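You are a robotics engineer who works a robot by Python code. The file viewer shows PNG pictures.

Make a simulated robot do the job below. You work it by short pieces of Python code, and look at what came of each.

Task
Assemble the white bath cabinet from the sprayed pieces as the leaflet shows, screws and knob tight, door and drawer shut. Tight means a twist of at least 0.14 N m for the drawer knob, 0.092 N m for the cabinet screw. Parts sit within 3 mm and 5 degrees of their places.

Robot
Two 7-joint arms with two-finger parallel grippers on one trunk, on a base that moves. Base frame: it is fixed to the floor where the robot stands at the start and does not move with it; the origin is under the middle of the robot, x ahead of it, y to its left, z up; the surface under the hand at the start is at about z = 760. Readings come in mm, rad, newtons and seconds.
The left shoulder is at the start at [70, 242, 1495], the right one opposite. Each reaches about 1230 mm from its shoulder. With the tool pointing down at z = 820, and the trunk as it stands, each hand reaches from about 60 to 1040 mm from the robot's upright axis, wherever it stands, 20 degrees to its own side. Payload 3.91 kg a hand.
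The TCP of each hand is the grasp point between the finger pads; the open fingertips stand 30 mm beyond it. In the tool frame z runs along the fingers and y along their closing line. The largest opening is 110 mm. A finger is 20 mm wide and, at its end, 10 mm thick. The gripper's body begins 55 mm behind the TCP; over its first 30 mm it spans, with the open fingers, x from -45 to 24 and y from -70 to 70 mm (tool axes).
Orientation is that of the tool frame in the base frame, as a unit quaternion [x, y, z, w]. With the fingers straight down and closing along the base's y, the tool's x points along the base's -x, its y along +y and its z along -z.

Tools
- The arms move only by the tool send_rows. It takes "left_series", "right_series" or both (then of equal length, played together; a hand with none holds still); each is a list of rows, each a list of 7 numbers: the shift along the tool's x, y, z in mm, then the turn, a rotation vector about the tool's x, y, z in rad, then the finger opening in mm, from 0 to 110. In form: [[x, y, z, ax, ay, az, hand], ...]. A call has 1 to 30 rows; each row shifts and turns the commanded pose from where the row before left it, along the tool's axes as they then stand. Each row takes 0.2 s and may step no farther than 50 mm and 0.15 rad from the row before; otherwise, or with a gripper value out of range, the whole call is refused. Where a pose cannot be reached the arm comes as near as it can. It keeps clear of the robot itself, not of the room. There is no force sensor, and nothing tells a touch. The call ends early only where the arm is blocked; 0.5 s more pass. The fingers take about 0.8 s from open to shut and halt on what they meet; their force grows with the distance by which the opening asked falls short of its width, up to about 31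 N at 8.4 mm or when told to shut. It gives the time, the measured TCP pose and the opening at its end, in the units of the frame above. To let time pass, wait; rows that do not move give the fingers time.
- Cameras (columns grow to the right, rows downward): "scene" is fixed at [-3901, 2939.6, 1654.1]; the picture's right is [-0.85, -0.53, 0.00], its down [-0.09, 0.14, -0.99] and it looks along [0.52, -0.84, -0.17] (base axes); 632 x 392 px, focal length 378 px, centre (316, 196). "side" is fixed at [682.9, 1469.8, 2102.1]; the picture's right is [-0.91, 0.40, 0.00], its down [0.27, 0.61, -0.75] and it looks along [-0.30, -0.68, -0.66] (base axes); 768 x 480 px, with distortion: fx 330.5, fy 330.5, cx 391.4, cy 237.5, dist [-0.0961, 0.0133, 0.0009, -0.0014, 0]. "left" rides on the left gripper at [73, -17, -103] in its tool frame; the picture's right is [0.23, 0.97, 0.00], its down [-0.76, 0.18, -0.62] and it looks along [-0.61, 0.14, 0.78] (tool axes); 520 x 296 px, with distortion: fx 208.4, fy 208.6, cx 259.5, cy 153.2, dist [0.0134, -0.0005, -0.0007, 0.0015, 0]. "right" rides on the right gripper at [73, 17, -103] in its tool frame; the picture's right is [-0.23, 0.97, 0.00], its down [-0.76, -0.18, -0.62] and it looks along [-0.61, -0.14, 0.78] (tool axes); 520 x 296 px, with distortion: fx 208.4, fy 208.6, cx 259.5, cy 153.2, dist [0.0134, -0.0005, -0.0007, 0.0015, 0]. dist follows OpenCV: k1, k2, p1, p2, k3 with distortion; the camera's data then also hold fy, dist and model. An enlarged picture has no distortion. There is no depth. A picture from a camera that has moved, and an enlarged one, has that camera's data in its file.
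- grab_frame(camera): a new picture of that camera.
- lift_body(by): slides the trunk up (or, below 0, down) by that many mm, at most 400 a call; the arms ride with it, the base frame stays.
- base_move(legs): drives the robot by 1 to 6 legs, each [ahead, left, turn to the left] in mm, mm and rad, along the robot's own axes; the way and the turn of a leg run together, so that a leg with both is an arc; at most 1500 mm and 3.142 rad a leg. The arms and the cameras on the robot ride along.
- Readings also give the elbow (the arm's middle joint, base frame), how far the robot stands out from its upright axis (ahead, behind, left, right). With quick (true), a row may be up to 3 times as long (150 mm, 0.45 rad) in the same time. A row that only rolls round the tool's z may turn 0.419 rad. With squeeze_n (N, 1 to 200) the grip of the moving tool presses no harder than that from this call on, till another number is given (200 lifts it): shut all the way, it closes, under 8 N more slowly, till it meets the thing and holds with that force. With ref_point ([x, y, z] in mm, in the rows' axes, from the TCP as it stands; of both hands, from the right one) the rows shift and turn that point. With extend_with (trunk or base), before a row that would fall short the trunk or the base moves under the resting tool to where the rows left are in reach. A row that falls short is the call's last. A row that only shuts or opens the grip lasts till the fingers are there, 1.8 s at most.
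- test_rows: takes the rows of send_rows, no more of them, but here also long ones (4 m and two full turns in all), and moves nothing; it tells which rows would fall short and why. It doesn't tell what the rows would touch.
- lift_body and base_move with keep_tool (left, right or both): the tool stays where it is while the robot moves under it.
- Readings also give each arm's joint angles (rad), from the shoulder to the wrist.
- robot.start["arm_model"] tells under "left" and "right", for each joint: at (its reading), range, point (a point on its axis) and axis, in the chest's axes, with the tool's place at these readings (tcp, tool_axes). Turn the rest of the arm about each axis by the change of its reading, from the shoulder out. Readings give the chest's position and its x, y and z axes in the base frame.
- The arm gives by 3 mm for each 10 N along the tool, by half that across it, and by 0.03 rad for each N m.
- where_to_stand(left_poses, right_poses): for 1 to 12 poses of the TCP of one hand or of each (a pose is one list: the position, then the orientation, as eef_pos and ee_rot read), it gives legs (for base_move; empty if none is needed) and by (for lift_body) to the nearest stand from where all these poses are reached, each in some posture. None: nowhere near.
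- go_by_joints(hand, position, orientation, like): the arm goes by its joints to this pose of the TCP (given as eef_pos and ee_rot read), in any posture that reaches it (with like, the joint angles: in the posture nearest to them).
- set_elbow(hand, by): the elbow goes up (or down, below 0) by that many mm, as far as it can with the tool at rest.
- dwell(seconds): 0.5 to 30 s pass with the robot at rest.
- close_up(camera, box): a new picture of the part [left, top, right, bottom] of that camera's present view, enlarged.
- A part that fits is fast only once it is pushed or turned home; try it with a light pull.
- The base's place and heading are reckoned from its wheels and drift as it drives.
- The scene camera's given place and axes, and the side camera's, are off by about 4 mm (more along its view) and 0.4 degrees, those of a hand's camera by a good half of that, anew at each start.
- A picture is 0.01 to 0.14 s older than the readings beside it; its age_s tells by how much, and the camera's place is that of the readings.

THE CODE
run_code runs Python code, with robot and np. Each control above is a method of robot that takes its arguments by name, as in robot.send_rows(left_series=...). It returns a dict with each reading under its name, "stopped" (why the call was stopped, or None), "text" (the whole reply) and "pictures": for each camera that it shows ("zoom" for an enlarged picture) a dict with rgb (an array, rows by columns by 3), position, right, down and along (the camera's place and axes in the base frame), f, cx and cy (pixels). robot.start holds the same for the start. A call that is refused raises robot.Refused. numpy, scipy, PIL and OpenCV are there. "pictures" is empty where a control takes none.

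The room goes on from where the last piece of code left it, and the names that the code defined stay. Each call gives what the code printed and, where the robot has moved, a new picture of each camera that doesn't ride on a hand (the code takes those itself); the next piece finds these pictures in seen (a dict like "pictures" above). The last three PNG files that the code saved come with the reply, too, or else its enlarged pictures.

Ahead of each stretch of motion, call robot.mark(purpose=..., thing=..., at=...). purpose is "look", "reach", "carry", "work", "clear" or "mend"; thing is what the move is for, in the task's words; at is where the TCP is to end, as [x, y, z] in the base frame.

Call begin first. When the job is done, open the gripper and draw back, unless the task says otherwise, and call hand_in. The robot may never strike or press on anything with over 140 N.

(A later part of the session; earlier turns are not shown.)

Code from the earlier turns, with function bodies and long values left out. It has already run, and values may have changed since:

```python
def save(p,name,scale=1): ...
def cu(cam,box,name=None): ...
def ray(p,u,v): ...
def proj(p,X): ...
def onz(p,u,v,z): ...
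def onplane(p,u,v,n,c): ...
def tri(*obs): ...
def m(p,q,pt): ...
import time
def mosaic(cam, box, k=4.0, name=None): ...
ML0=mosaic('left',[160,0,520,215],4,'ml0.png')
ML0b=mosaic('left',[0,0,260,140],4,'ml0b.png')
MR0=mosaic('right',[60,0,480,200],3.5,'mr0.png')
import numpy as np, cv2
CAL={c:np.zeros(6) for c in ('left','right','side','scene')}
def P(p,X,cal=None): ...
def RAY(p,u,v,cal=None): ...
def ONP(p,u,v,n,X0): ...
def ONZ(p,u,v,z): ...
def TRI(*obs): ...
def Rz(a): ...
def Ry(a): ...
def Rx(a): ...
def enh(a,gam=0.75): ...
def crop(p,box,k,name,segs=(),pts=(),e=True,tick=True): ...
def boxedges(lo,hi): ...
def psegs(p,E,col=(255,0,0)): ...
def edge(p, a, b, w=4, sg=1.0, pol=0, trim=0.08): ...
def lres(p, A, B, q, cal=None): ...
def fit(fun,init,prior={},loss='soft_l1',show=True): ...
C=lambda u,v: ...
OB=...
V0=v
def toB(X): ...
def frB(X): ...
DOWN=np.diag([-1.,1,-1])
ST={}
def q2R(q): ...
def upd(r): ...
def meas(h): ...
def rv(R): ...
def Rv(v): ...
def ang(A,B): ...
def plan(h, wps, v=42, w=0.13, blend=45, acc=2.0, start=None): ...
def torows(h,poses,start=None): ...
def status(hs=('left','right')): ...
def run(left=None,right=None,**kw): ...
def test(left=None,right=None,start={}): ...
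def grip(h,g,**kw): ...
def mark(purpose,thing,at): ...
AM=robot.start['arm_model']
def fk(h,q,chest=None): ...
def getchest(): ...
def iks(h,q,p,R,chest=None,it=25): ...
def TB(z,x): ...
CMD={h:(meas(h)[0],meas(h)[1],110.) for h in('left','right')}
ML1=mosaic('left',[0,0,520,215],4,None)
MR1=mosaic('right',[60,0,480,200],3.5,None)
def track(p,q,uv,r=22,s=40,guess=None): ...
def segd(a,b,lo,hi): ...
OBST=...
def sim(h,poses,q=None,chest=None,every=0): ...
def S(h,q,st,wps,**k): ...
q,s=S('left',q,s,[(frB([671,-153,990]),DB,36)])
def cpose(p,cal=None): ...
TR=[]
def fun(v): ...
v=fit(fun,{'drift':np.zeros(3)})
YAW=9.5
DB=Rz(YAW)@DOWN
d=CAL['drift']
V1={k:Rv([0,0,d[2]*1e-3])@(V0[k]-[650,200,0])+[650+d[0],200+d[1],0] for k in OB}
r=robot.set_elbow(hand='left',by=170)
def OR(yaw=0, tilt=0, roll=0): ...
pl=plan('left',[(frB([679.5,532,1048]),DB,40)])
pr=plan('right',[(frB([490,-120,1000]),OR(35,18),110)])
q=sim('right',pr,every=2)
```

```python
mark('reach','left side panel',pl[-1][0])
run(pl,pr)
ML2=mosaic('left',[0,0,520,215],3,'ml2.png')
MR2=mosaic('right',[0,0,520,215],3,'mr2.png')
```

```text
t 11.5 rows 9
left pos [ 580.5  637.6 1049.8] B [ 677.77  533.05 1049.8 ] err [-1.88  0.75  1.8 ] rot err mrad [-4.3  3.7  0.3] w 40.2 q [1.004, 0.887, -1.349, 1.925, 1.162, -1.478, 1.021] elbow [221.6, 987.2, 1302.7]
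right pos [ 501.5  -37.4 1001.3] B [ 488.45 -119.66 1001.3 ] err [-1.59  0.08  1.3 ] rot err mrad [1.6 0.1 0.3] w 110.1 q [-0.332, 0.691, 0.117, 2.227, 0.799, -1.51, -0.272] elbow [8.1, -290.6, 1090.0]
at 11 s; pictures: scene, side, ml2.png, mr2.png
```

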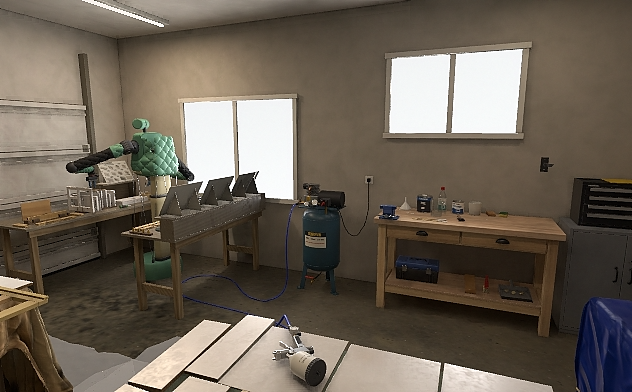

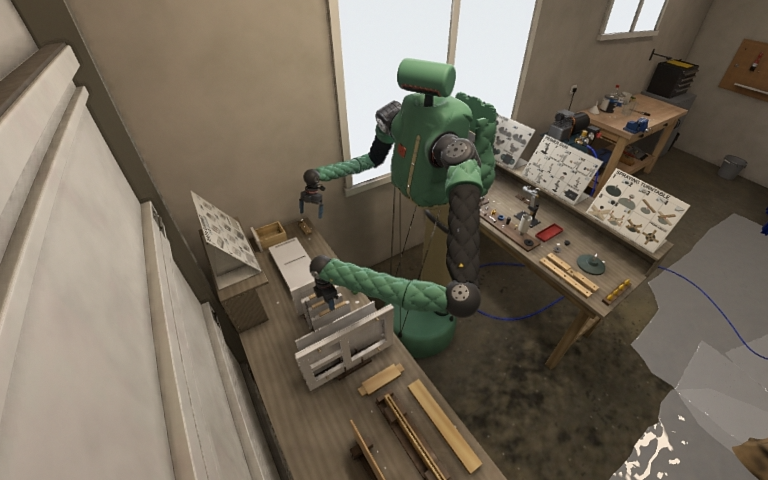

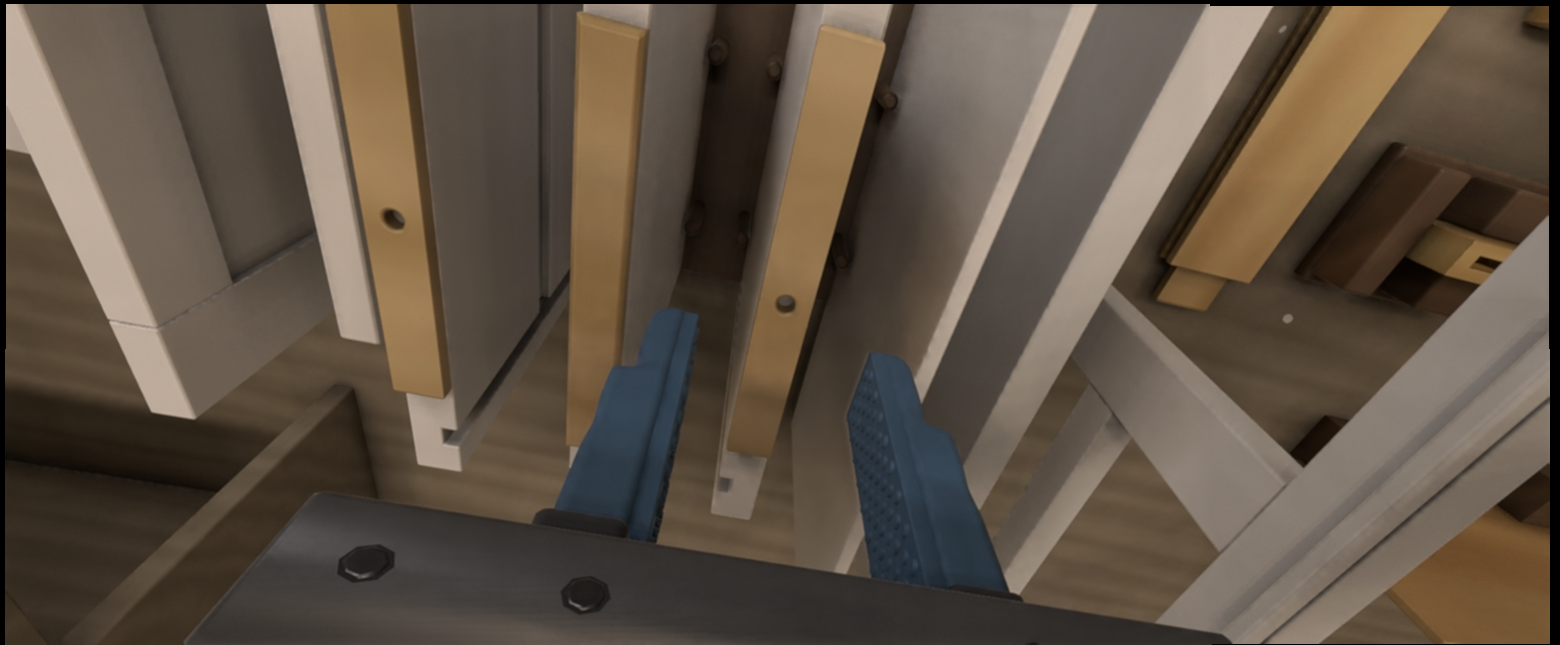

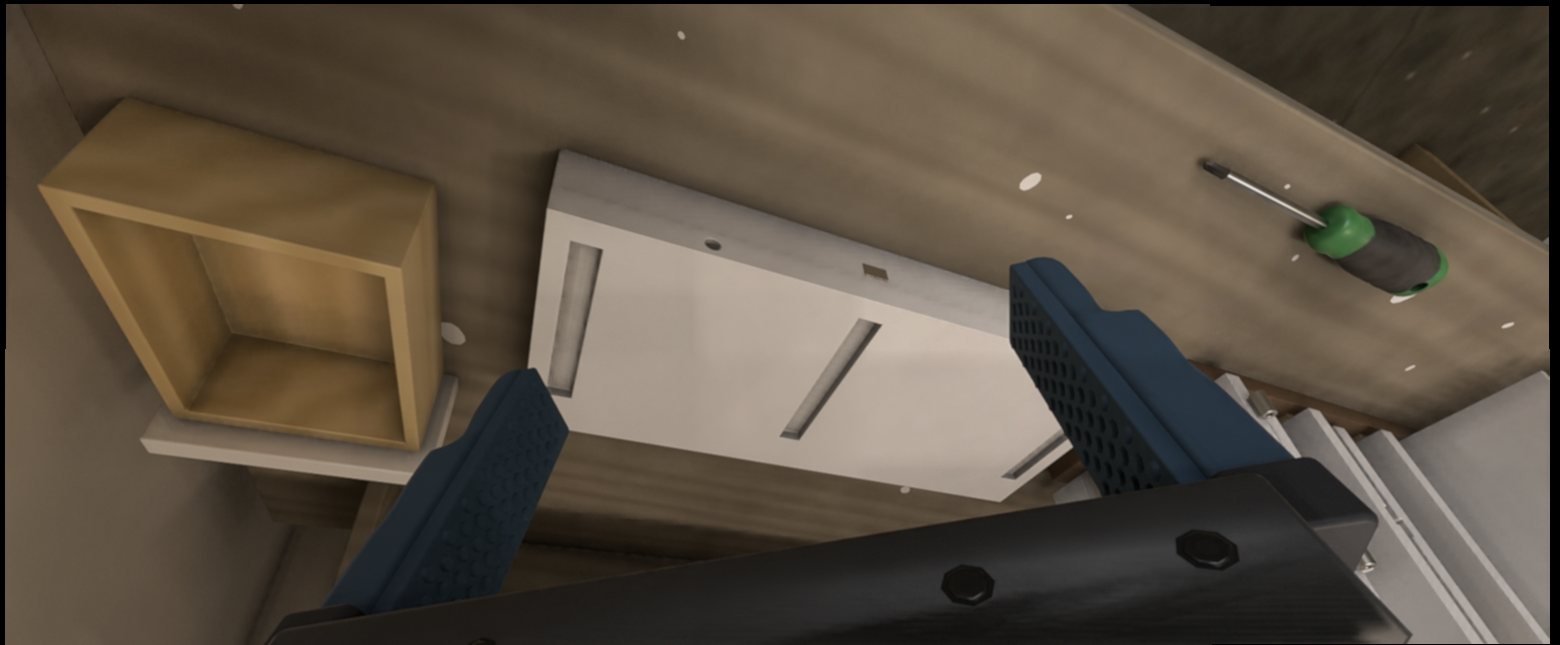

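```python
open('mod.py','w').write('''
CAMT={'left':(np.array([73,-17,-103.]),),'right':(np.array([73,17,-103.]),)}
def toolof(p):
    # tool pose (base frame) that goes with a hand picture, from the given camera pose
    t,Rc=MOUNT[p['cam']];cpose(p);R=p['R']@Rc.T
    return np.array(p['position'],float)-R@t,R
def rect(x0,x1,y0,y1,z): return [([x0,y0,z],[x1,y0,z]),([x0,y1,z],[x1,y1,z]),([x0,y0,z],[x0,y1,z]),([x1,y0,z],[x1,y1,z])]
def bodyRt(v,key,p=None):
    a=v[key];R=Rz(a[5])@Ry(a[4])@Rx(a[3])
    if key in BASEOF:
        b=BASEOF[key]
        if isinstance(b,str):
            R0,t0=bodyRt(v,b,p);return R0@R,t0+R0@a[:3]
        return Rz(YAW)@R@b,frB(a[:3])
    return Rz(YAW)@R,frB(a[:3])
BASEOF={}
def world(v,sh,key):
    R,t=bodyRt(v,key);Bx,E=SH[sh](v);return np.array(E,float)@R.T+t
def hit(o,X,R,t,lo,hi,eps=0.4):
    a=(o-t)@R;d=(X-t)@R-a;lo=np.array(lo)+eps;hi=np.array(hi)-eps
    with np.errstate(divide='ignore',invalid='ignore'):
        t0=(lo-a)/d;t1=(hi-a)/d
    tn=np.minimum(t0,t1).max(-1);tf=np.maximum(t0,t1).min(-1)
    return (tn<tf)&(tn<1)&(tf>0)
def handboxes(w):
    h=w/2;B=[([-47,-72,-100],[26,72,-52])]
    B+=[([-12,h-1.5,-56],[12,h+12,32]),([-12,-h-12,-56],[12,-h+1.5,32]),([-12,h-1.5,-56],[12,h+19,6]),([-12,-h-19,-56],[12,-h+1.5,6]),([-16,h-1.5,-60],[16,h+24,-40]),([-16,-h-24,-60],[16,-h+1.5,-40])]
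    return B
def solids(p,scene,v):
    Sd=[]
    for sh,key in scene:
        R,t=bodyRt(v,key);Sd+=[(R,t,lo,hi) for lo,hi in SH[sh](v)[0]]
    for h,(t,R,w) in p.get('hands',{}).items():
        Sd+=[(R,t,lo,hi) for lo,hi in handboxes(w)]
        if h!=p['cam']: Sd.append((R,t,[-60,-60,-250],[95,60,-85]))
    return Sd
def visruns(p,Sd,A,B,minlen=14):
    o,R=cpose(p);s=np.linspace(0,1,80);X=A+(B-A)*s[:,None];ok=(X-o)@R[:,2]>30
    uv=P(p,X);H,W=p['rgb'].shape[:2];ok&=(uv[:,0]>14)&(uv[:,0]<W-18)&(uv[:,1]>14)&(uv[:,1]<H-8)
    if not ok.any(): return []
    for Rb,t,lo,hi in Sd: ok&=~hit(o,X,Rb,t,lo,hi)
    out=[];i=0
    while i<80:
        if ok[i]:
            j=i
            while j+1<80 and ok[j+1]: j+=1
            if np.linalg.norm(uv[j]-uv[i])>=minlen: out.append((uv[i],uv[j]))
            i=j
        i+=1
    return out
def contrast(p,a,b):
    t=(b-a)/np.linalg.norm(b-a);n=np.array([-t[1],t[0]]);Q=a+(b-a)*np.linspace(0,1,20)[:,None]
    f=lambda Z:cv2.remap(p['g'],Z[None,:,0].astype(np.float32),Z[None,:,1].astype(np.float32),cv2.INTER_LINEAR)[0]
    return float(np.median(np.linalg.norm(f(Q+2*n)-f(Q-2*n),axis=1)))
def collect(p,scene,v,w=3,only=None,mc=10,minlen=14):
    Sd=solids(p,scene,v);O=[]
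    for sh,key in scene:
        if only is not None and key not in only: continue
        for i,(A,B) in enumerate(world(v,sh,key)):
            for a,b in visruns(p,Sd,A,B,minlen):
                a2,b2,r=edge(p,a,b,w)
                if r<0.55 and contrast(p,a2,b2)>mc: O.append((p,sh,key,i,np.array([a2,b2]),0.6+12/np.linalg.norm(b-a)))
    return O
def eres(O,v):
    W={};out=[];CP={}
    for p,sh,key,i,q,s in O:
        if (sh,key) not in W: W[sh,key]=world(v,sh,key)
        if id(p) not in CP: CP[id(p)]=cpose(p,v)
        o,R=CP[id(p)];A,B=W[sh,key][i];a=(A-o)@R;b=(B-o)@R
        n=np.array([a[1]*b[2]-a[2]*b[1],a[2]*b[0]-a[0]*b[2],a[0]*b[1]-a[1]*b[0]])
        out.append(((q[:,0]-p['cx'])*n[0]+(q[:,1]-p['cy'])*n[1]+n[2]*p['f'])/np.hypot(n[0],n[1])/s)
    return out
def efit(O,prior,extra=None,show=True,loss='cauchy'):
    init={k:(np.array(G[k],float) if np.ndim(G[k]) else float(G[k])) for k in prior}
    def fun(u):
        v={**G,**u};return eres(O,v)+(extra(v) if extra else [])
    u=fit(fun,init,prior,loss=loss,show=show);G.update(u)
    for k in u:
        if k in CAL: CAL[k]=np.array(u[k])
    return u
def overlay(p,scene,name,box=None,k=1,O=None,e=False):
    Sd=solids(p,scene,G);segs=[]
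    for sh,key in scene:
        for A,B in world(G,sh,key): segs+=[(a,b,(255,0,0)) for a,b in visruns(p,Sd,A,B,3)]
    if O: segs+=[(o[4][0],o[4][1],(0,255,0)) for o in O if o[0] is p]
    H,W=p['rgb'].shape[:2];return crop(p,box or[0,0,W,H],k,name,segs,e=e)
def sh_base(v):
    D,W,Hb=v['D'],v['W'],v['Hb'];E=list(boxedges([0,-W/2,-Hb],[D,W/2,0]))
    for y in(-v['ym'],0,v['ym']): E+=rect(v['m0'],v['m1'],y-v['mw']/2,y+v['mw']/2,0)
    return [([0,-W/2,-Hb],[D,W/2,0])],E
def sh_panel(v,D):
    T,H,tl=v['T'],v['H'],v['tl'];t0,t1=v['t0'],v['t1']
    E=list(boxedges([0,-T/2,0],[D,T/2,H]))
    E+=rect(t0,t1,-T/2,T/2,H+tl-0.5)+rect(t0,t1,-T/2,T/2,-tl+0.5)
    return [([0,-T/2,0],[D,T/2,H]),([t0,-T/2,-tl],[t1,T/2,H+tl])],E
def sh_box(lo,hi): return [(lo,hi)],list(boxedges(lo,hi))
SH={'base':sh_base,'side':lambda v:sh_panel(v,v['D']),'div':lambda v:sh_panel(v,v['Dd']),
 'door':lambda v:sh_box([0,-v['doT']/2,0],[v['doW'],v['doT']/2,v['doH']]),
 'shelf':lambda v:sh_box([0,-v['shT']/2,0],[v['shA'],v['shT']/2,v['shB']]),
 'back':lambda v:sh_box([-v['bkW']/2,-v['bkT']/2,0],[v['bkW']/2,v['bkT']/2,v['bkH']])}
''')
exec(open('mod.py').read())
def mount(p,t,R): 
    cpose(p);return R.T@(np.array(p['position'])-t),R.T@p['R']
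for nm,p,t,q in[('L0',ML0,robot.start['left_eef_pos'],robot.start['left_ee_rot']),('L2',ML2,ST['left_eef_pos'],ST['left_ee_rot']),('R0',MR0,robot.start['right_eef_pos'],robot.start['right_ee_rot']),('R2',MR2,ST['right_eef_pos'],ST['right_ee_rot'])]:
    a,b=mount(p,np.array(t),q2R(q));print(nm,a,np.round(b.T,4).tolist())
MS1=mosaic('side',[235,205,415,400],6,None)
crop(ML2,[700,0,920,540],2,'a.png');crop(MR2,[520,200,920,460],3,'b.png')
print(toB(ONZ(ML2,570,465,984)),toB(TRI((ML2,340,338),(ML0,483,644))[0]),toB(TRI((ML2,379,343),(ML0,517,645))[0]))
```

```text
L0 [  72.11  -16.51 -103.72] [[0.2278, 0.9737, -0.0002], [-0.7608, 0.1779, -0.6242], [-0.6077, 0.1423, 0.7813]]
L2 [  73.02  -18.94 -103.62] [[0.2269, 0.9739, -0.0006], [-0.7615, 0.177, -0.6235], [-0.6071, 0.1419, 0.7818]]
R0 [  73.41   17.6  -103.55] [[-0.2264, 0.974, 0.0021], [-0.7611, -0.1755, -0.6245], [-0.6079, -0.143, 0.781]]
R2 [  73.39   15.5  -104.27] [[-0.2287, 0.9735, -0.0002], [-0.761, -0.1789, -0.6236], [-0.6071, -0.1425, 0.7817]]
[752.73 472.58 984.  ] [754.14 369.41 931.05] [754.22 383.27 929.84]
at 11 s; pictures: a.png, b.png
```

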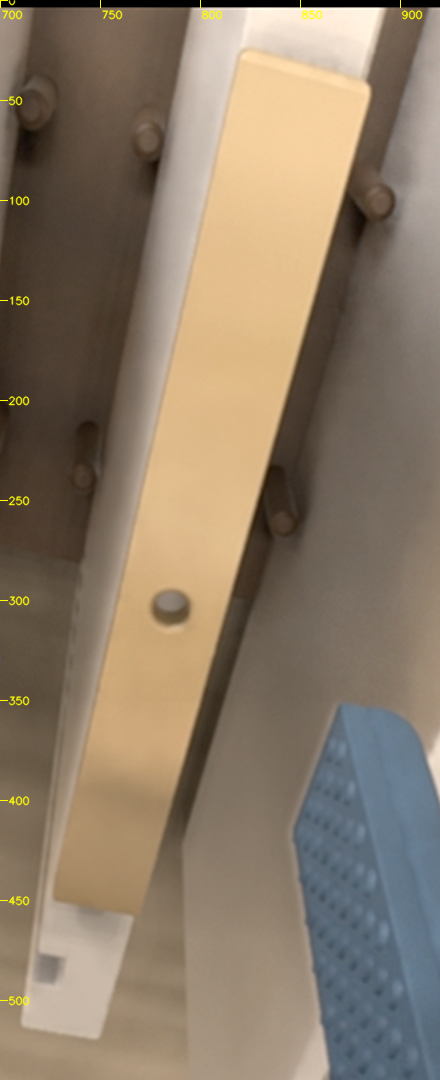

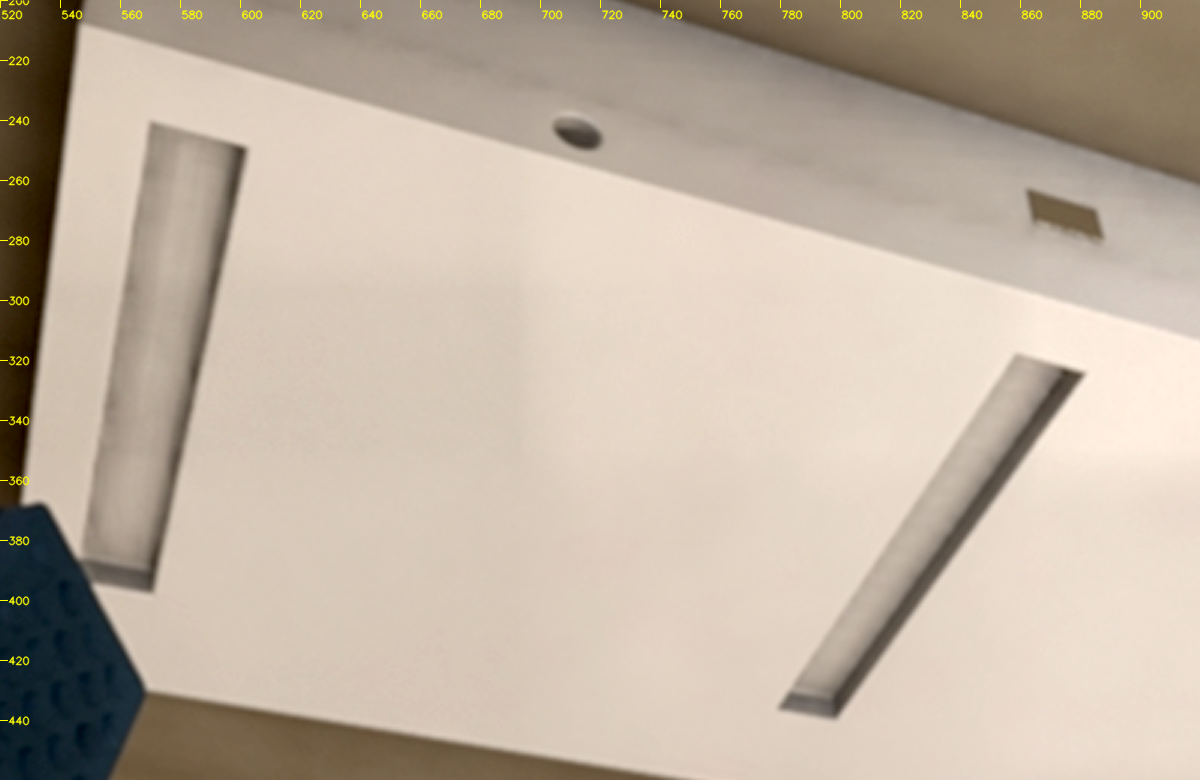

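```python
def orth(R):
    U,_,V=np.linalg.svd(np.array(R,float));return U@V
MOUNT={'left':(np.array([73,-17,-103.5]),orth(np.array([[0.2274,0.9738,0],[-0.7611,0.1777,-0.6239],[-0.6075,0.1419,0.7815]]).T)),
       'right':(np.array([73,17,-103.5]),orth(np.array([[-0.2274,0.9738,0],[-0.7611,-0.1777,-0.6239],[-0.6075,-0.1419,0.7815]]).T))}
PICS={}
def reg(p,name,w=None,others={}):
    p['id']=name;PICS[name]=p;G['dp_'+name]=np.zeros(6);p['hands']=dict(others)
    if p['cam'] in MOUNT: p['hands'][p['cam']]=(*toolof(p),w)
    return p
def hands_now(): return {h:(*meas(h),ST[h+'_width']) for h in('left','right')}
G=dict(D=168.,Dd=157.,W=400.,Hb=52.,ym=179.5,m0=14.,m1=134.,mw=15.,T=14.,H=200.,tl=7.,t0=14.5,t1=133.5,doT=14.,doW=189.,doH=187.,shT=14.,shA=152.,shB=154.,bkW=355.,bkT=6.,bkH=200.)
G.update(cab=np.array([592,23,812,0,0,0.]),ls=np.array([595.4,532.3,784,0,0,0.]),dv=np.array([605.8,480.5,784,0,0,0.]),rs=np.array([595.8,427.5,784,0,0,0.]),do=np.array([591.3,324,776,0,0,0.]),sh=np.array([602,376,776,0,0,0.]),bk=np.array([680,584,776,0,0,0.]))
for k in CAL:G[k]=CAL[k].copy()
for n,p,w in[('L0',ML0,110),('L0b',ML0b,110),('R0',MR0,110),('L1',ML1,110),('R1',MR1,110),('L2',ML2,40),('R2',MR2,110)]: reg(p,n,w)
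reg(MS1,'S1',others=hands_now())
SC0=[('base','cab'),('side','ls'),('div','dv'),('side','rs'),('door','do'),('shelf','sh'),('back','bk')]
print([robot.grab_frame(camera='left')['pictures']['left']['position'] for i in range(2)],ML2['position'])
overlay(ML1,SC0,'a.png',k=0.75);overlay(ML2,SC0,'b.png');overlay(MR2,SC0,'c.png')
```

```text
[array([ 512. ,  607.3, 1153.8]), array([ 512. ,  607.3, 1153.8])] [ 512.   607.3 1153.8]
at 11 s; pictures: a.png, b.png, c.png
```

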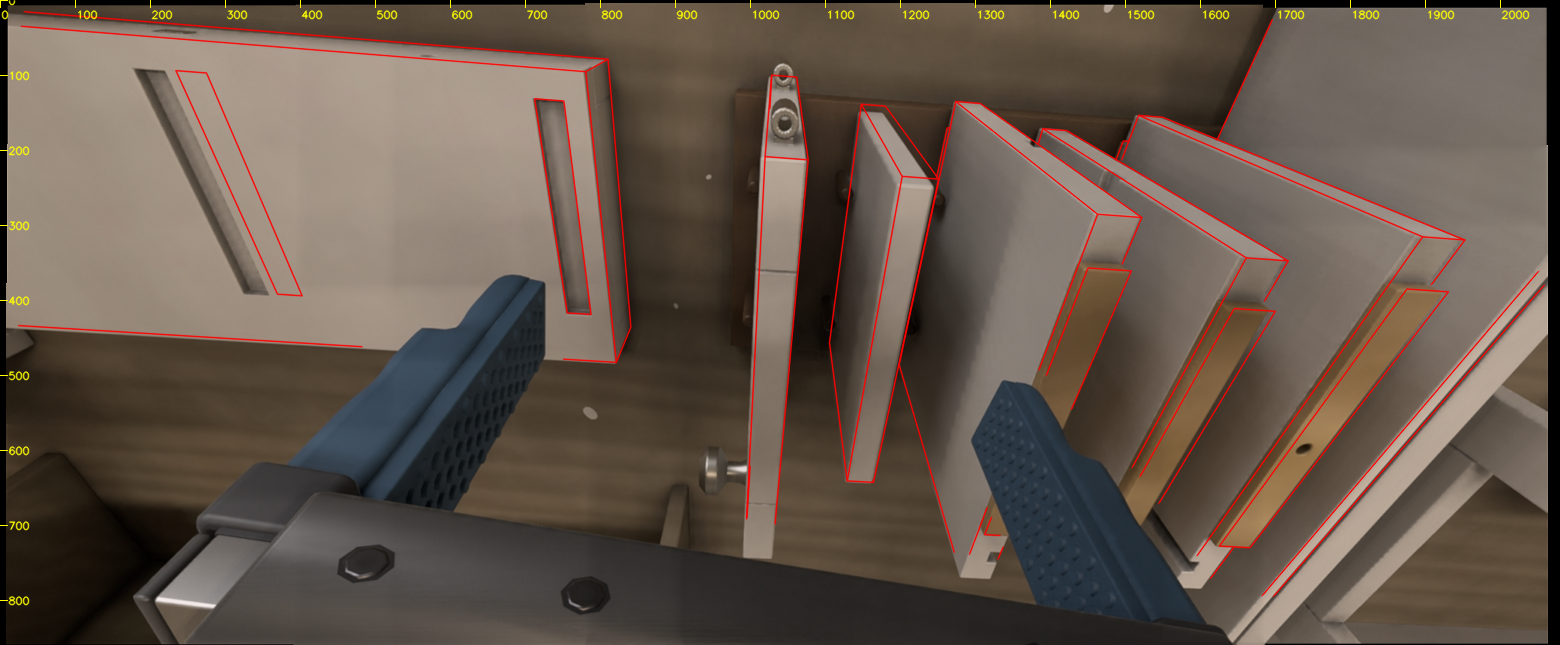

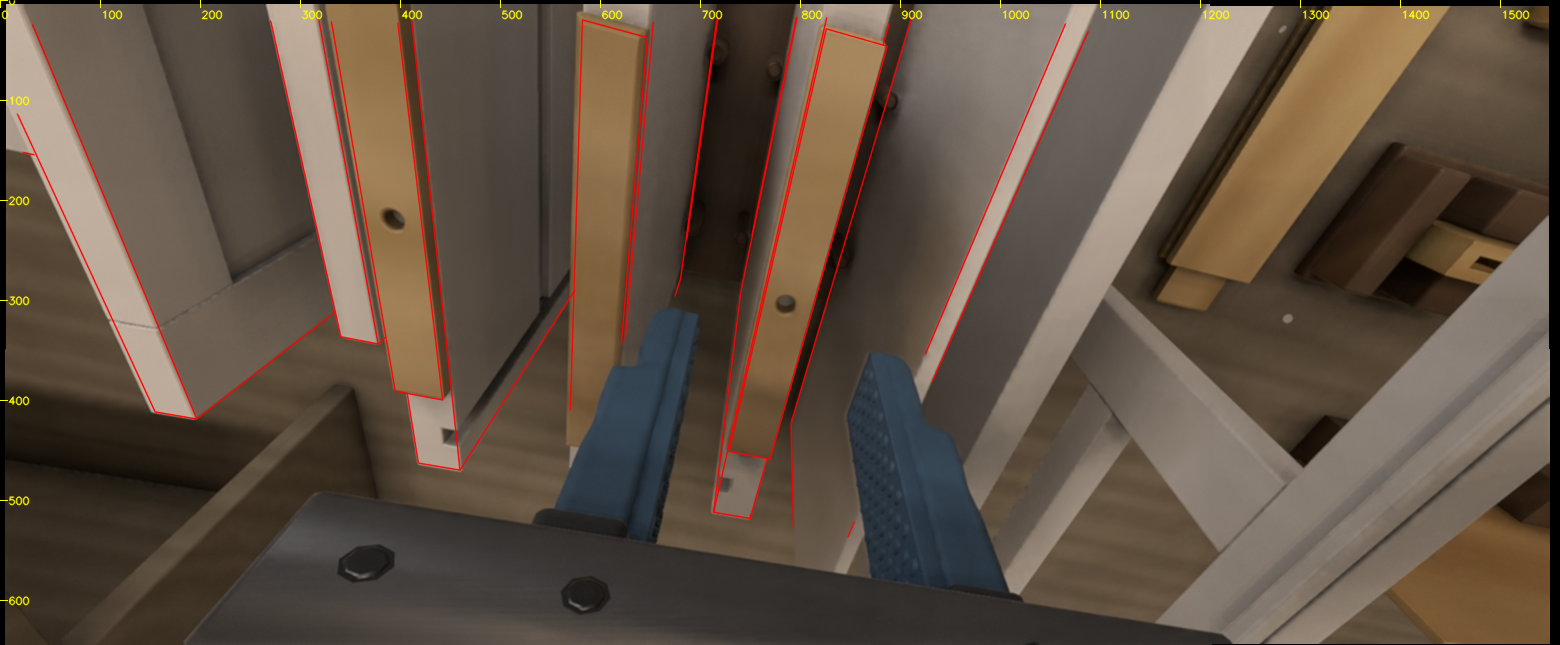

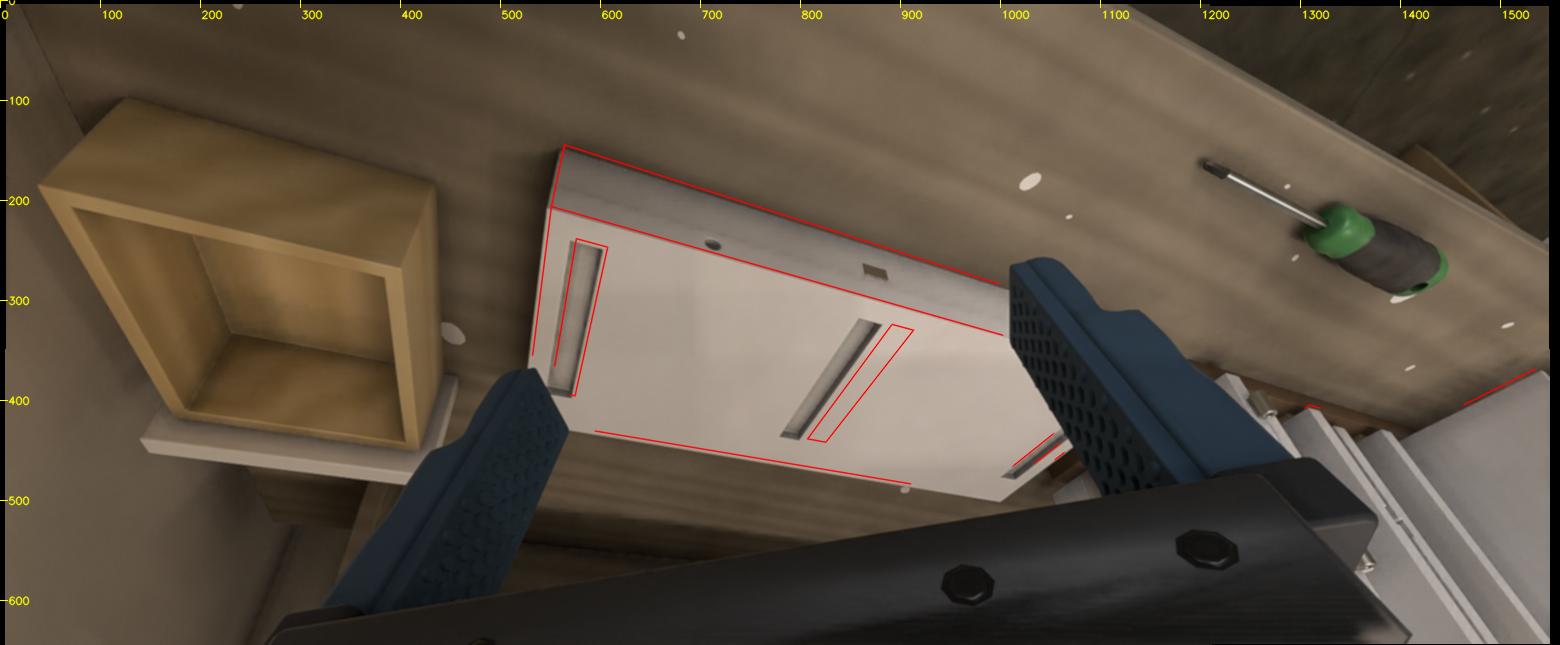

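```python
def sh_base(v):
    D,W,Hb=v['D'],v['W'],v['Hb'];E=list(boxedges([0,-W/2,-Hb],[D,W/2,0]))
    for y in(-v['ym'],v['yd'],v['ym']): E+=rect(v['m0'],v['m1'],y-v['mw']/2,y+v['mw']/2,0)
    return [([0,-W/2,-Hb],[D,W/2,0])],E
SH['base']=sh_base;G['yd']=-20.;G['sh'][0]=605;G['shA']=149.
def pose_pr(k,s=(20,20,20,1,1,3)): return (G[k].copy(),np.array(s,float))
def camprior(names,cams=('left','right','side'),sr=1.2,st=0.6):
    pr={}
    for c in cams: pr[c]=(0,[3]*3+[1.7]*3) if c in MOUNT else (0,[5]*3+[3,3,6])
    for n in names:
        if PICS[n]['cam'] in MOUNT: pr['dp_'+n]=(0,[sr]*3+[st]*3)
    return pr
N0=['L0','L0b','R0','L1','R1','L2','R2','S1']
for it,w in enumerate((6,3,2)):
    O=[]
    for n in N0: O+=collect(PICS[n],SC0,G,w=w)
    pr=camprior(N0);pr['drift']=([3.7,3.4,8],[1,1,2])
    for k in 'D Dd W Hb ym yd m0 m1 mw T H tl t0 t1 doT doW doH shT shA shB bkW bkT bkH'.split(): pr[k]=(G[k],3)
    for k in('ls','dv','rs','do','sh','bk'): pr[k]=(G[k]*[1,1,1,0,0,0],[20,20,20,1,.05,2])
    pr['cab']=(G['cab']*[1,1,1,0,0,0],[20,20,20,.03,.03,2])
    ex=lambda v:[np.array([(v['cab'][2]-v['Hb']-760)/1.5]+[(v[k][2]-v['tl']-v['do'][2])/0.2 for k in('ls','dv','rs')]+[(v['sh'][2]-v['do'][2])/0.2,(v['bk'][2]-v['do'][2])/2])]
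    t0=time.time();efit(O,pr,ex,show=it==2);print(len(O),time.time()-t0)
overlay(ML1,SC0,'a.png',k=0.75,O=O);overlay(MR2,SC0,'c.png',O=O);overlay(MS1,SC0,'b.png',box=[150,150,900,900],k=1.4,O=O)
O0=O
```

```text
274 26.77335238456726
272 6.161630392074585
left [1.68, 1.59, 1.09, -0.27, -1.31, -1.37] +- [0.91, 1.33, 1.31, 1.22, 1.18, 1.23]
right [0.63, 1.14, 0.45, 2.6, 0.42, 4.94] +- [1.97, 1.92, 1.38, 1.23, 1.2, 1.35]
side [-5.13, 1.77, -2.33, -0.12, -0.51, 0.29] +- [1.03, 1.19, 1.5, 2.14, 1.95, 3.41]
dp_L0 [0.01, 0.59, -0.32, -0.07, -0.15, -0.03] +- [0.75, 0.8, 0.84, 0.42, 0.42, 0.36]
dp_L0b [0.18, 0.35, -0.09, -0.09, -0.24, -0.26] +- [0.87, 0.94, 0.86, 0.43, 0.43, 0.46]
dp_R0 [0.68, -0.28, -0.35, 0.21, 0.48, 0.12] +- [1.26, 1.16, 1.05, 0.54, 0.61, 0.58]
dp_L1 [-0.73, 0.45, -0.58, -0.32, 0.58, 0.47] +- [0.75, 0.8, 0.89, 0.44, 0.5, 0.35]
dp_R1 [-0.5, -0.22, -0.29, 0.18, -0.57, 0.04] +- [1.2, 1.15, 1.02, 0.53, 0.65, 0.57]
dp_L2 [1.03, -1.08, 1.22, 0.31, -0.13, -0.11] +- [1.07, 1.14, 1.02, 0.49, 0.5, 0.4]
dp_R2 [-0.53, 0.28, 0.73, -0.21, 0.11, -0.34] +- [1.15, 1.13, 1.14, 0.6, 0.58, 0.62]
drift [3.82, 3.45, 7.6] +- [0.5, 0.54, 0.93]
D 169.33 +- 0.3
Dd 154.12 +- 0.45
W 399.15 +- 0.73
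Hb 49.94 +- 0.45
ym 179.64 +- 0.33
yd -19.98 +- 0.24
m0 14.37 +- 0.13
m1 134.89 +- 0.27
mw 15.57 +- 0.1
T 14.77 +- 0.06
H 199.95 +- 0.56
tl 6.72 +- 0.08
t0 14.47 +- 0.09
t1 134.05 +- 0.28
doT 15.08 +- 0.1
doW 189.65 +- 0.4
doH 185.31 +- 0.55
shT 14.68 +- 0.13
shA 151.0 +- 0.38
shB 150.91 +- 0.55
bkW 353.74 +- 0.96
bkT 5.81 +- 0.14
bkH 198.44 +- 0.81
ls [596.55, 532.54, 782.81, 0.06, 0.03, 0.24] +- [1.26, 1.42, 1.29, 0.08, 0.04, 0.1]
dv [606.65, 480.33, 782.57, -0.02, 0.03, 0.17] +- [1.22, 1.37, 1.28, 0.08, 0.04, 0.11]
rs [596.78, 428.12, 782.94, -0.04, 0.05, 0.22] +- [1.19, 1.32, 1.29, 0.08, 0.04, 0.09]
do [592.82, 324.24, 776.07, -0.05, -0.03, 0.11] +- [1.14, 1.25, 1.29, 0.07, 0.04, 0.09]
sh [606.33, 376.37, 776.08, 0.03, -0.02, 0.32] +- [1.16, 1.28, 1.31, 0.09, 0.05, 0.1]
bk [680.98, 585.06, 776.39, 0.1, -0.0, 0.26] +- [1.38, 1.54, 1.38, 0.15, 0.04, 0.1]
cab [593.0, 23.81, 810.78, -0.0, -0.02, 0.16] +- [1.05, 1.11, 1.14, 0.03, 0.03, 0.08]
rms 0.95 max 7.27
273 4.678550720214844
at 11 s; pictures: a.png, c.png, b.png
```

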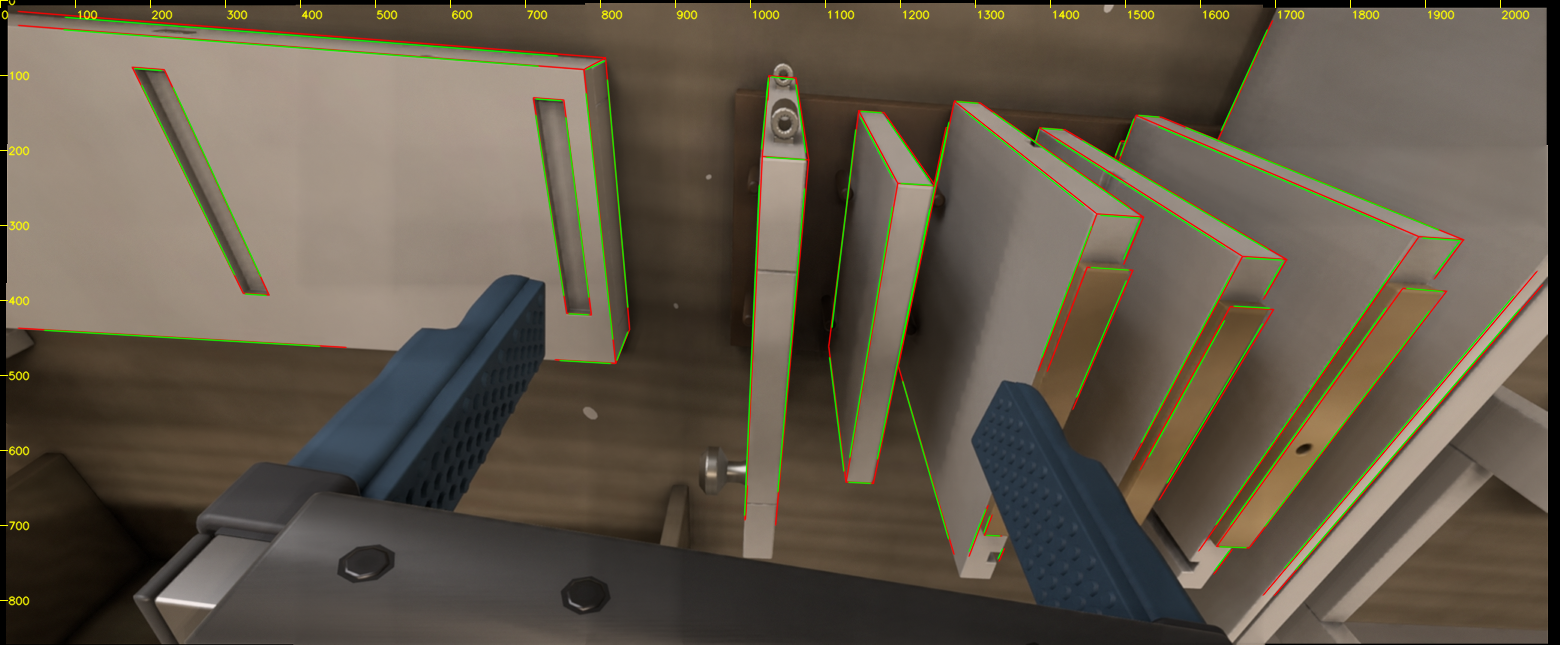

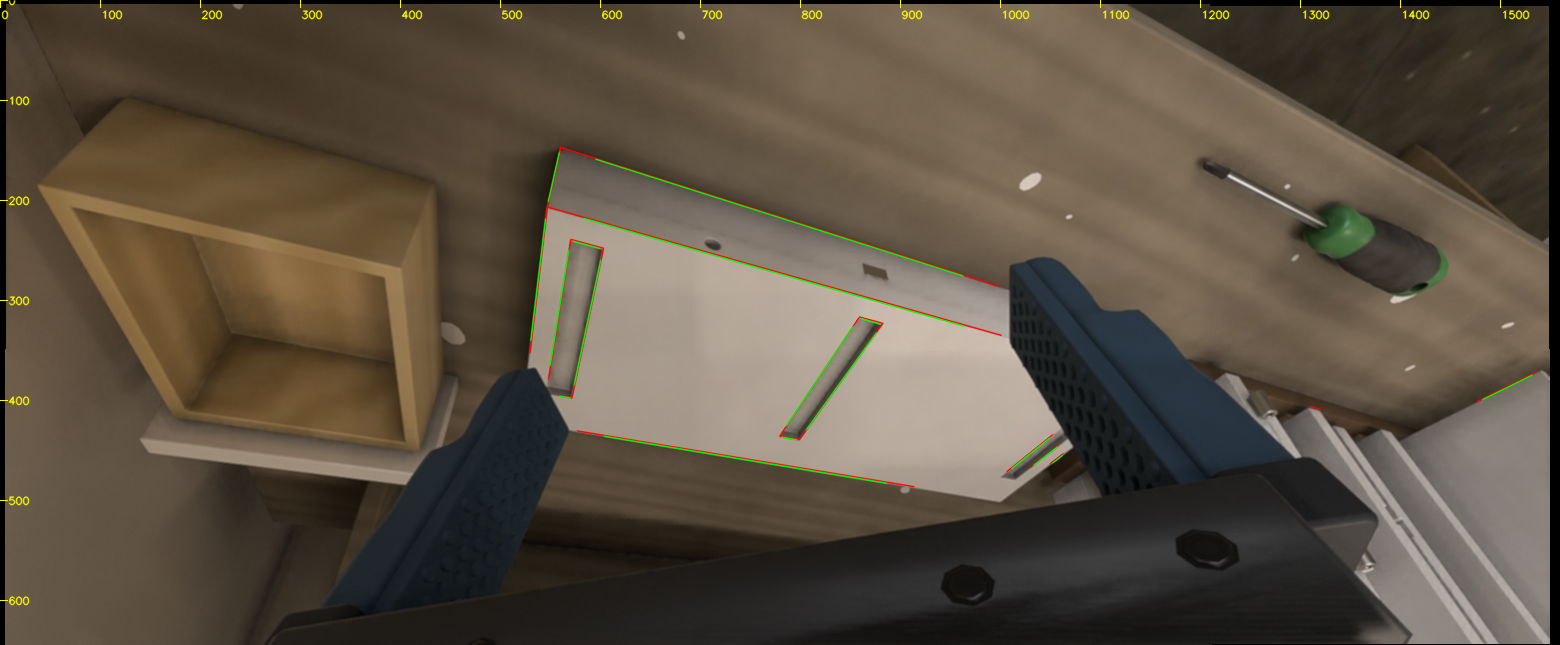

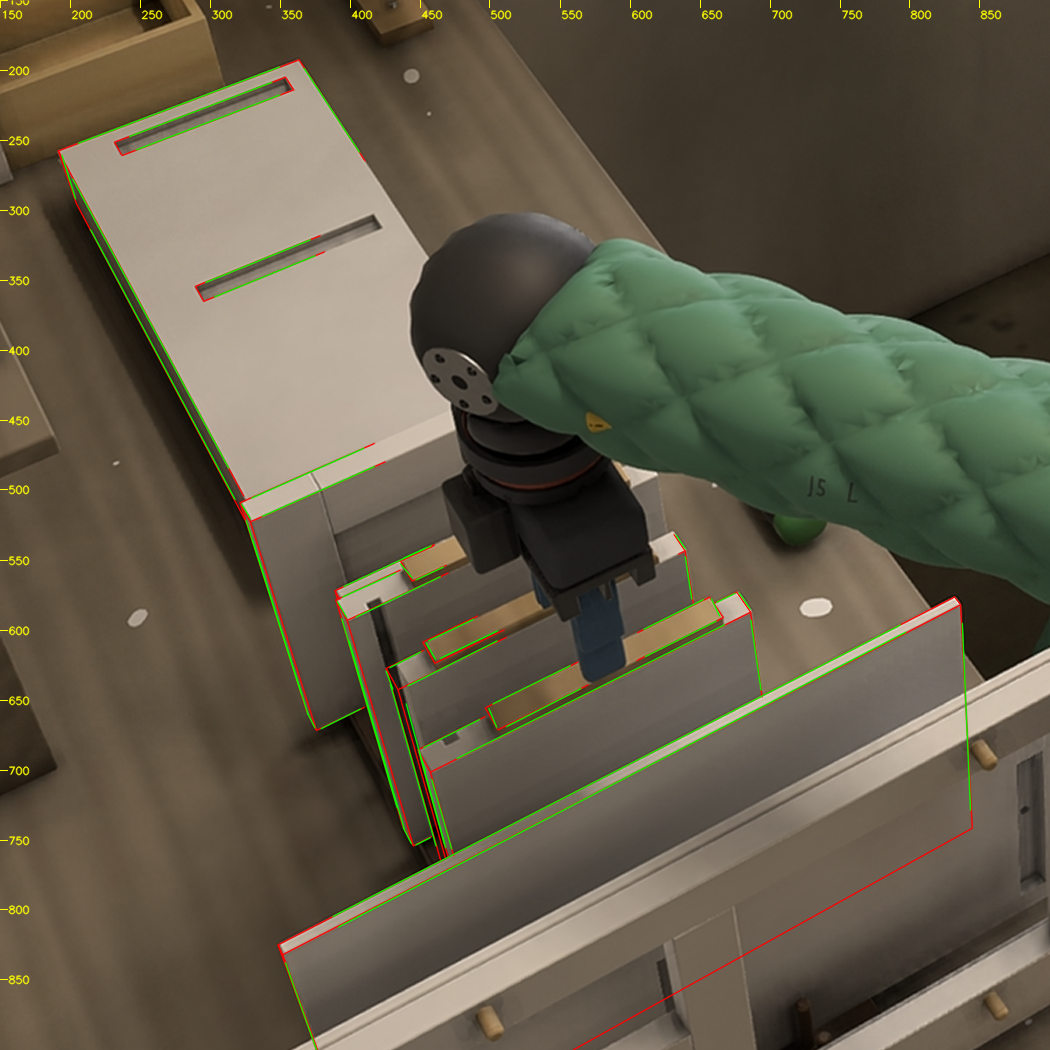

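```python
def snap(cam,name,box=None,k=3,save_as=None):
    p=mosaic(cam,box or[0,0,520,215],k,save_as)
    oth={h:v for h,v in hands_now().items() if h!=cam}
    return reg(p,name,ST[cam+'_width'] if cam in MOUNT else None,oth)
def toolfit(p):
    t,R=toolof(p);d=G['dp_'+p['id']];o=np.array(p['position'],float);D=Rv(d[:3]*1e-3)
    return o+d[3:]+D@(t-o),D@R
t,R=toolfit(ML2);print(toB(t),rv(R@DB.T)*1e3)
Rb,tb=bodyRt(G,'ls');tgt=tb+Rb@[84.5,0,180];print(toB(tgt))
e=0.5*(t+meas('left')[0])-CMD['left'][0];print(e)
mark('reach','left side panel',tgt)
run(plan('left',[(tgt-e,Rz(0.2)@DB,34,25)]))
p=snap('left','L3',[120,0,420,215],3,'a.png')
```

```text
[ 678.09  531.11 1049.89] [-2.95  3.22  1.  ]
[681.15 532.72 962.76]
[-1.56 -0.18  1.84]
t 12.9 rows 5
left pos [583.1 638.2 962.6] B [680.44 533.21 962.6 ] err [-2.34  0.18  1.68] rot err mrad [-4.8  9.6 -3.2] w 34.5 q [0.93, 0.845, -1.391, 1.82, 1.089, -1.379, 0.986] elbow [218.5, 972.5, 1270.5]
at 13 s; pictures: scene, side, a.png
```

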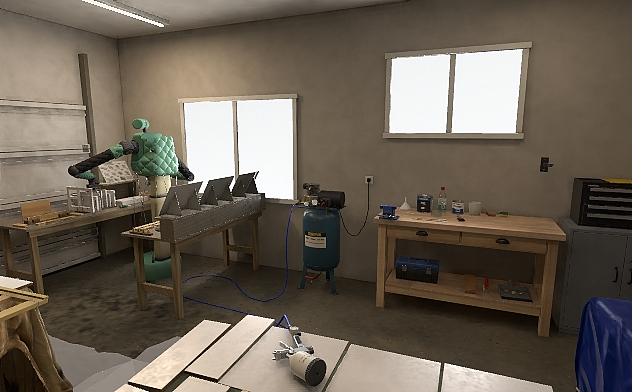

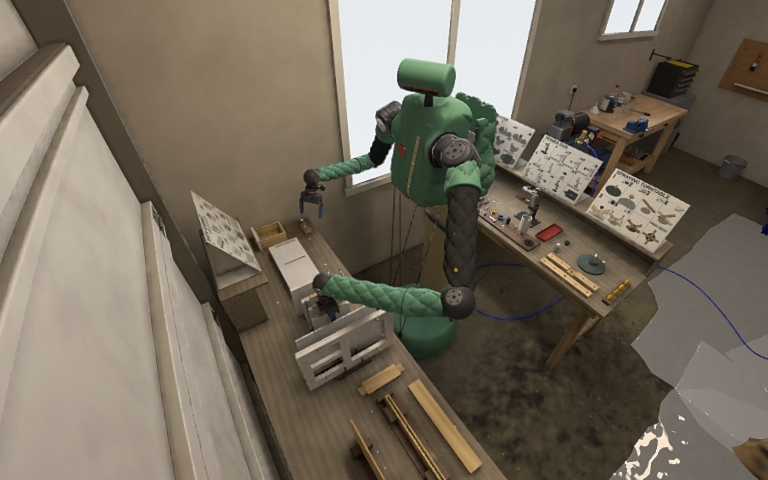

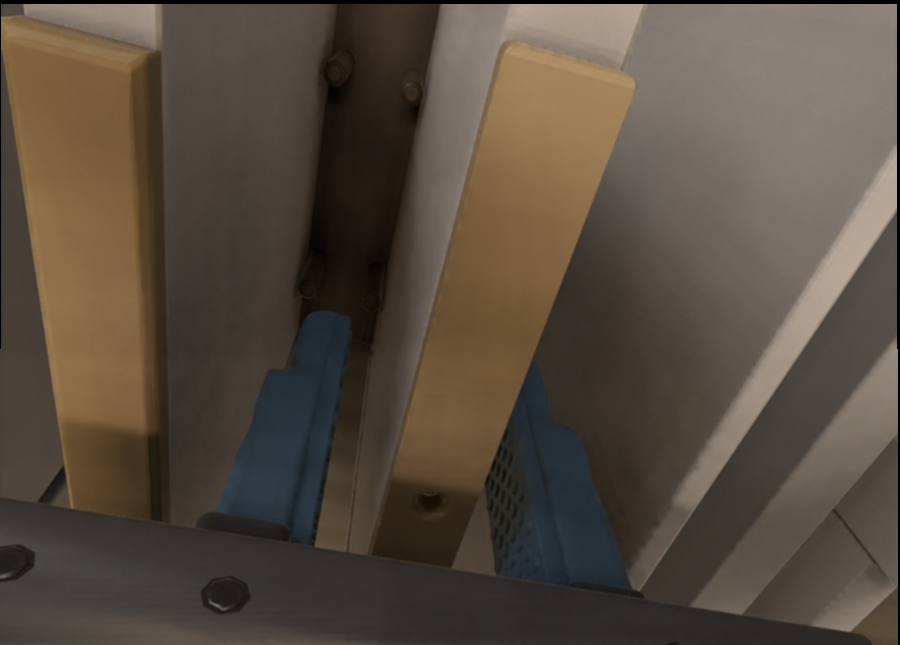

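```python
grip('left',0)
p=snap('left','L4',[0,0,520,215],3,'a.png')
for n in('L3','L4'):
    t,R=toolof(PICS[n]);print(toB(t),rv(R@DB.T)*1e3)
```

```text
t 13.7 rows 1
left pos [582.6 638.3 962.3] B [679.96 533.39 962.3 ] err [-2.84  0.28  1.38] rot err mrad [ 4.2 -1.7 -3.2] w 15.0 q [0.93, 0.845, -1.393, 1.824, 1.079, -1.379, 0.993] elbow [224.7, 971.0, 1269.2]
[680.81 531.98 963.06] [-4.31  7.44 -1.68]
[681.12 532.43 962.9 ] [1.25 1.99 2.88]
at 14 s; pictures: scene, side, a.png
```

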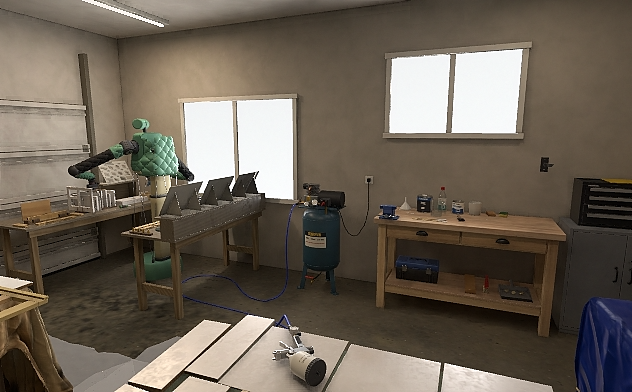

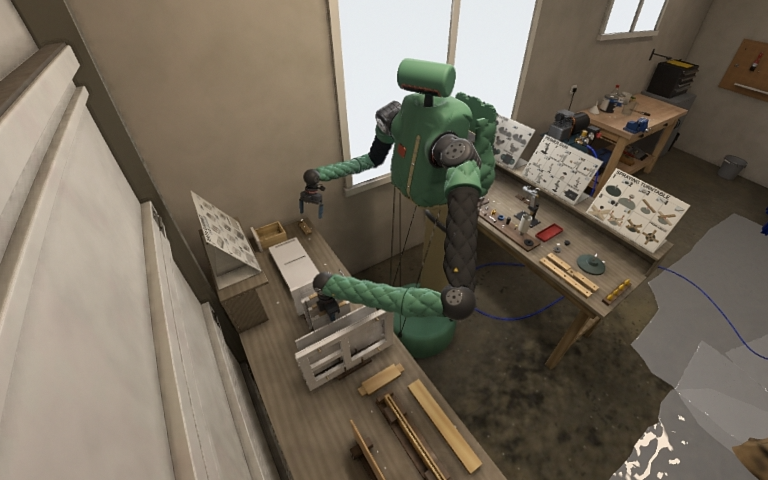

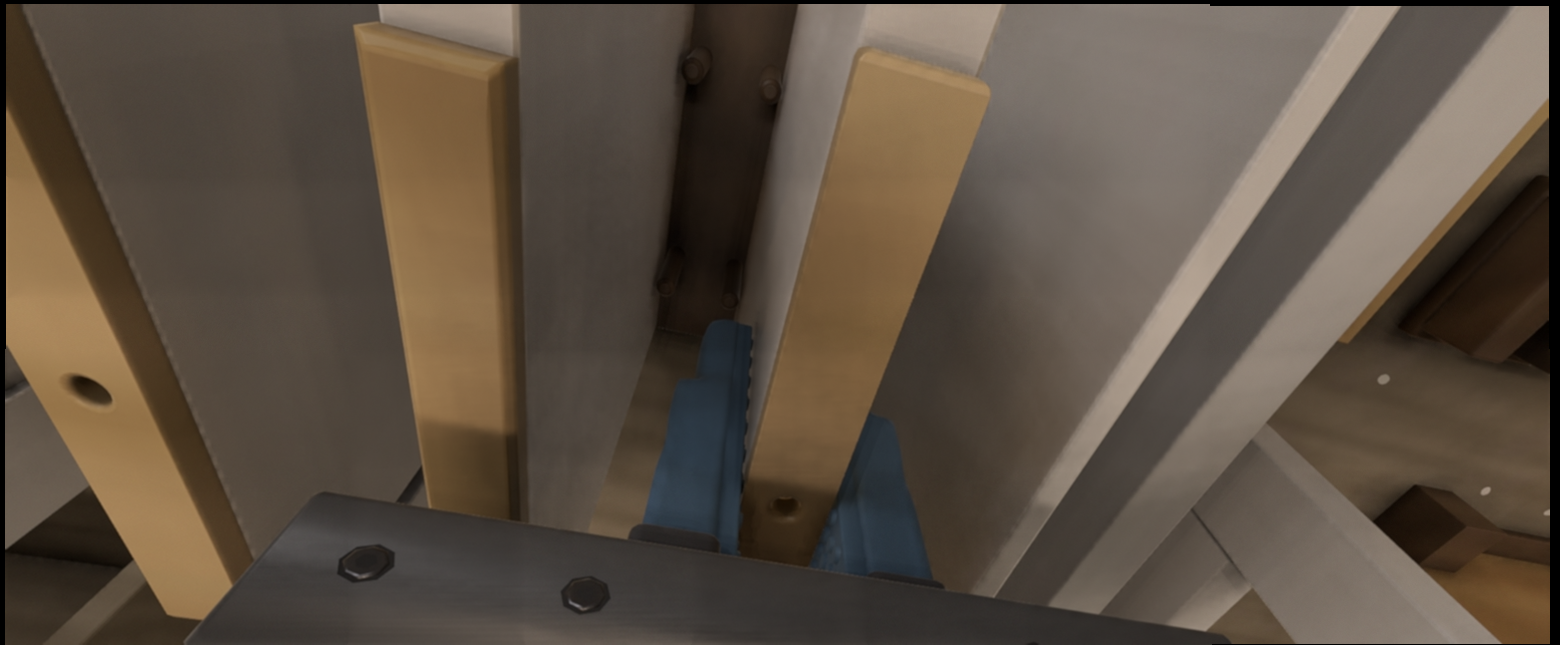

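```python
def cabpt(x,y,z):
    R,t=bodyRt(G,'cab');return t+R@np.array([x,y,z],float)
p0,R0,_=CMD['left'];Rb,tb=bodyRt(G,'ls')
goal=p0+cabpt(0,G['ym'],7+7)-tb
up=p0+[0,0,238]
mid=frB([toB(goal)[0],255,up[2]])
pl=plan('left',[(p0+[0,0,50],None,None,25),(up,None,None),(mid,None,None),(goal+[0,0,110],None,None),(goal,None,None,30)],blend=[10,45,60,40,0])
sim('left',pl);print(len(pl));print(np.array([toB(a[0]) for a in pl]).round())
mark('carry','left side panel',goal)
run(pl)
pa=snap('left','L5',[100,0,420,200],4,'a.png');pb=snap('right','R5',[150,40,420,190],5,'b.png')
```

```text
left end q [ 1.04  0.33 -1.47  1.65  1.07 -1.54  1.31] elbowB [ 519.  677. 1228.] worst 0.1 margin {} near {'frame': 89}
20
[[ 683.  533.  971.]
 [ 683.  533.  995.]
 [ 683.  533. 1026.]
 [ 683.  533. 1068.]
 [ 683.  533. 1109.]
 [ 683.  533. 1150.]
 [ 683.  520. 1189.]
 [ 682.  481. 1199.]
 [ 681.  440. 1199.]
 [ 681.  398. 1199.]
 [ 680.  357. 1199.]
 [ 680.  316. 1199.]
 [ 679.  275. 1193.]
 [ 679.  240. 1171.]
 [ 679.  218. 1136.]
 [ 679.  206. 1102.]
 [ 679.  204. 1070.]
 [ 679.  204. 1041.]
 [ 679.  204. 1013.]
 [ 679.  204. 1003.]]
t 18.8 rows 20
left pos [ 633.1  313.1 1003.1] B [ 676.09  204.31 1003.1 ] err [-2.65  0.32  0.22] rot err mrad [ 4.2 -1.7 -5.2] w 15.0 q [1.033, 0.332, -1.468, 1.676, 1.054, -1.543, 1.326] elbow [395.0, 760.3, 1231.8]
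at 19 s; pictures: scene, side, a.png, b.png
```

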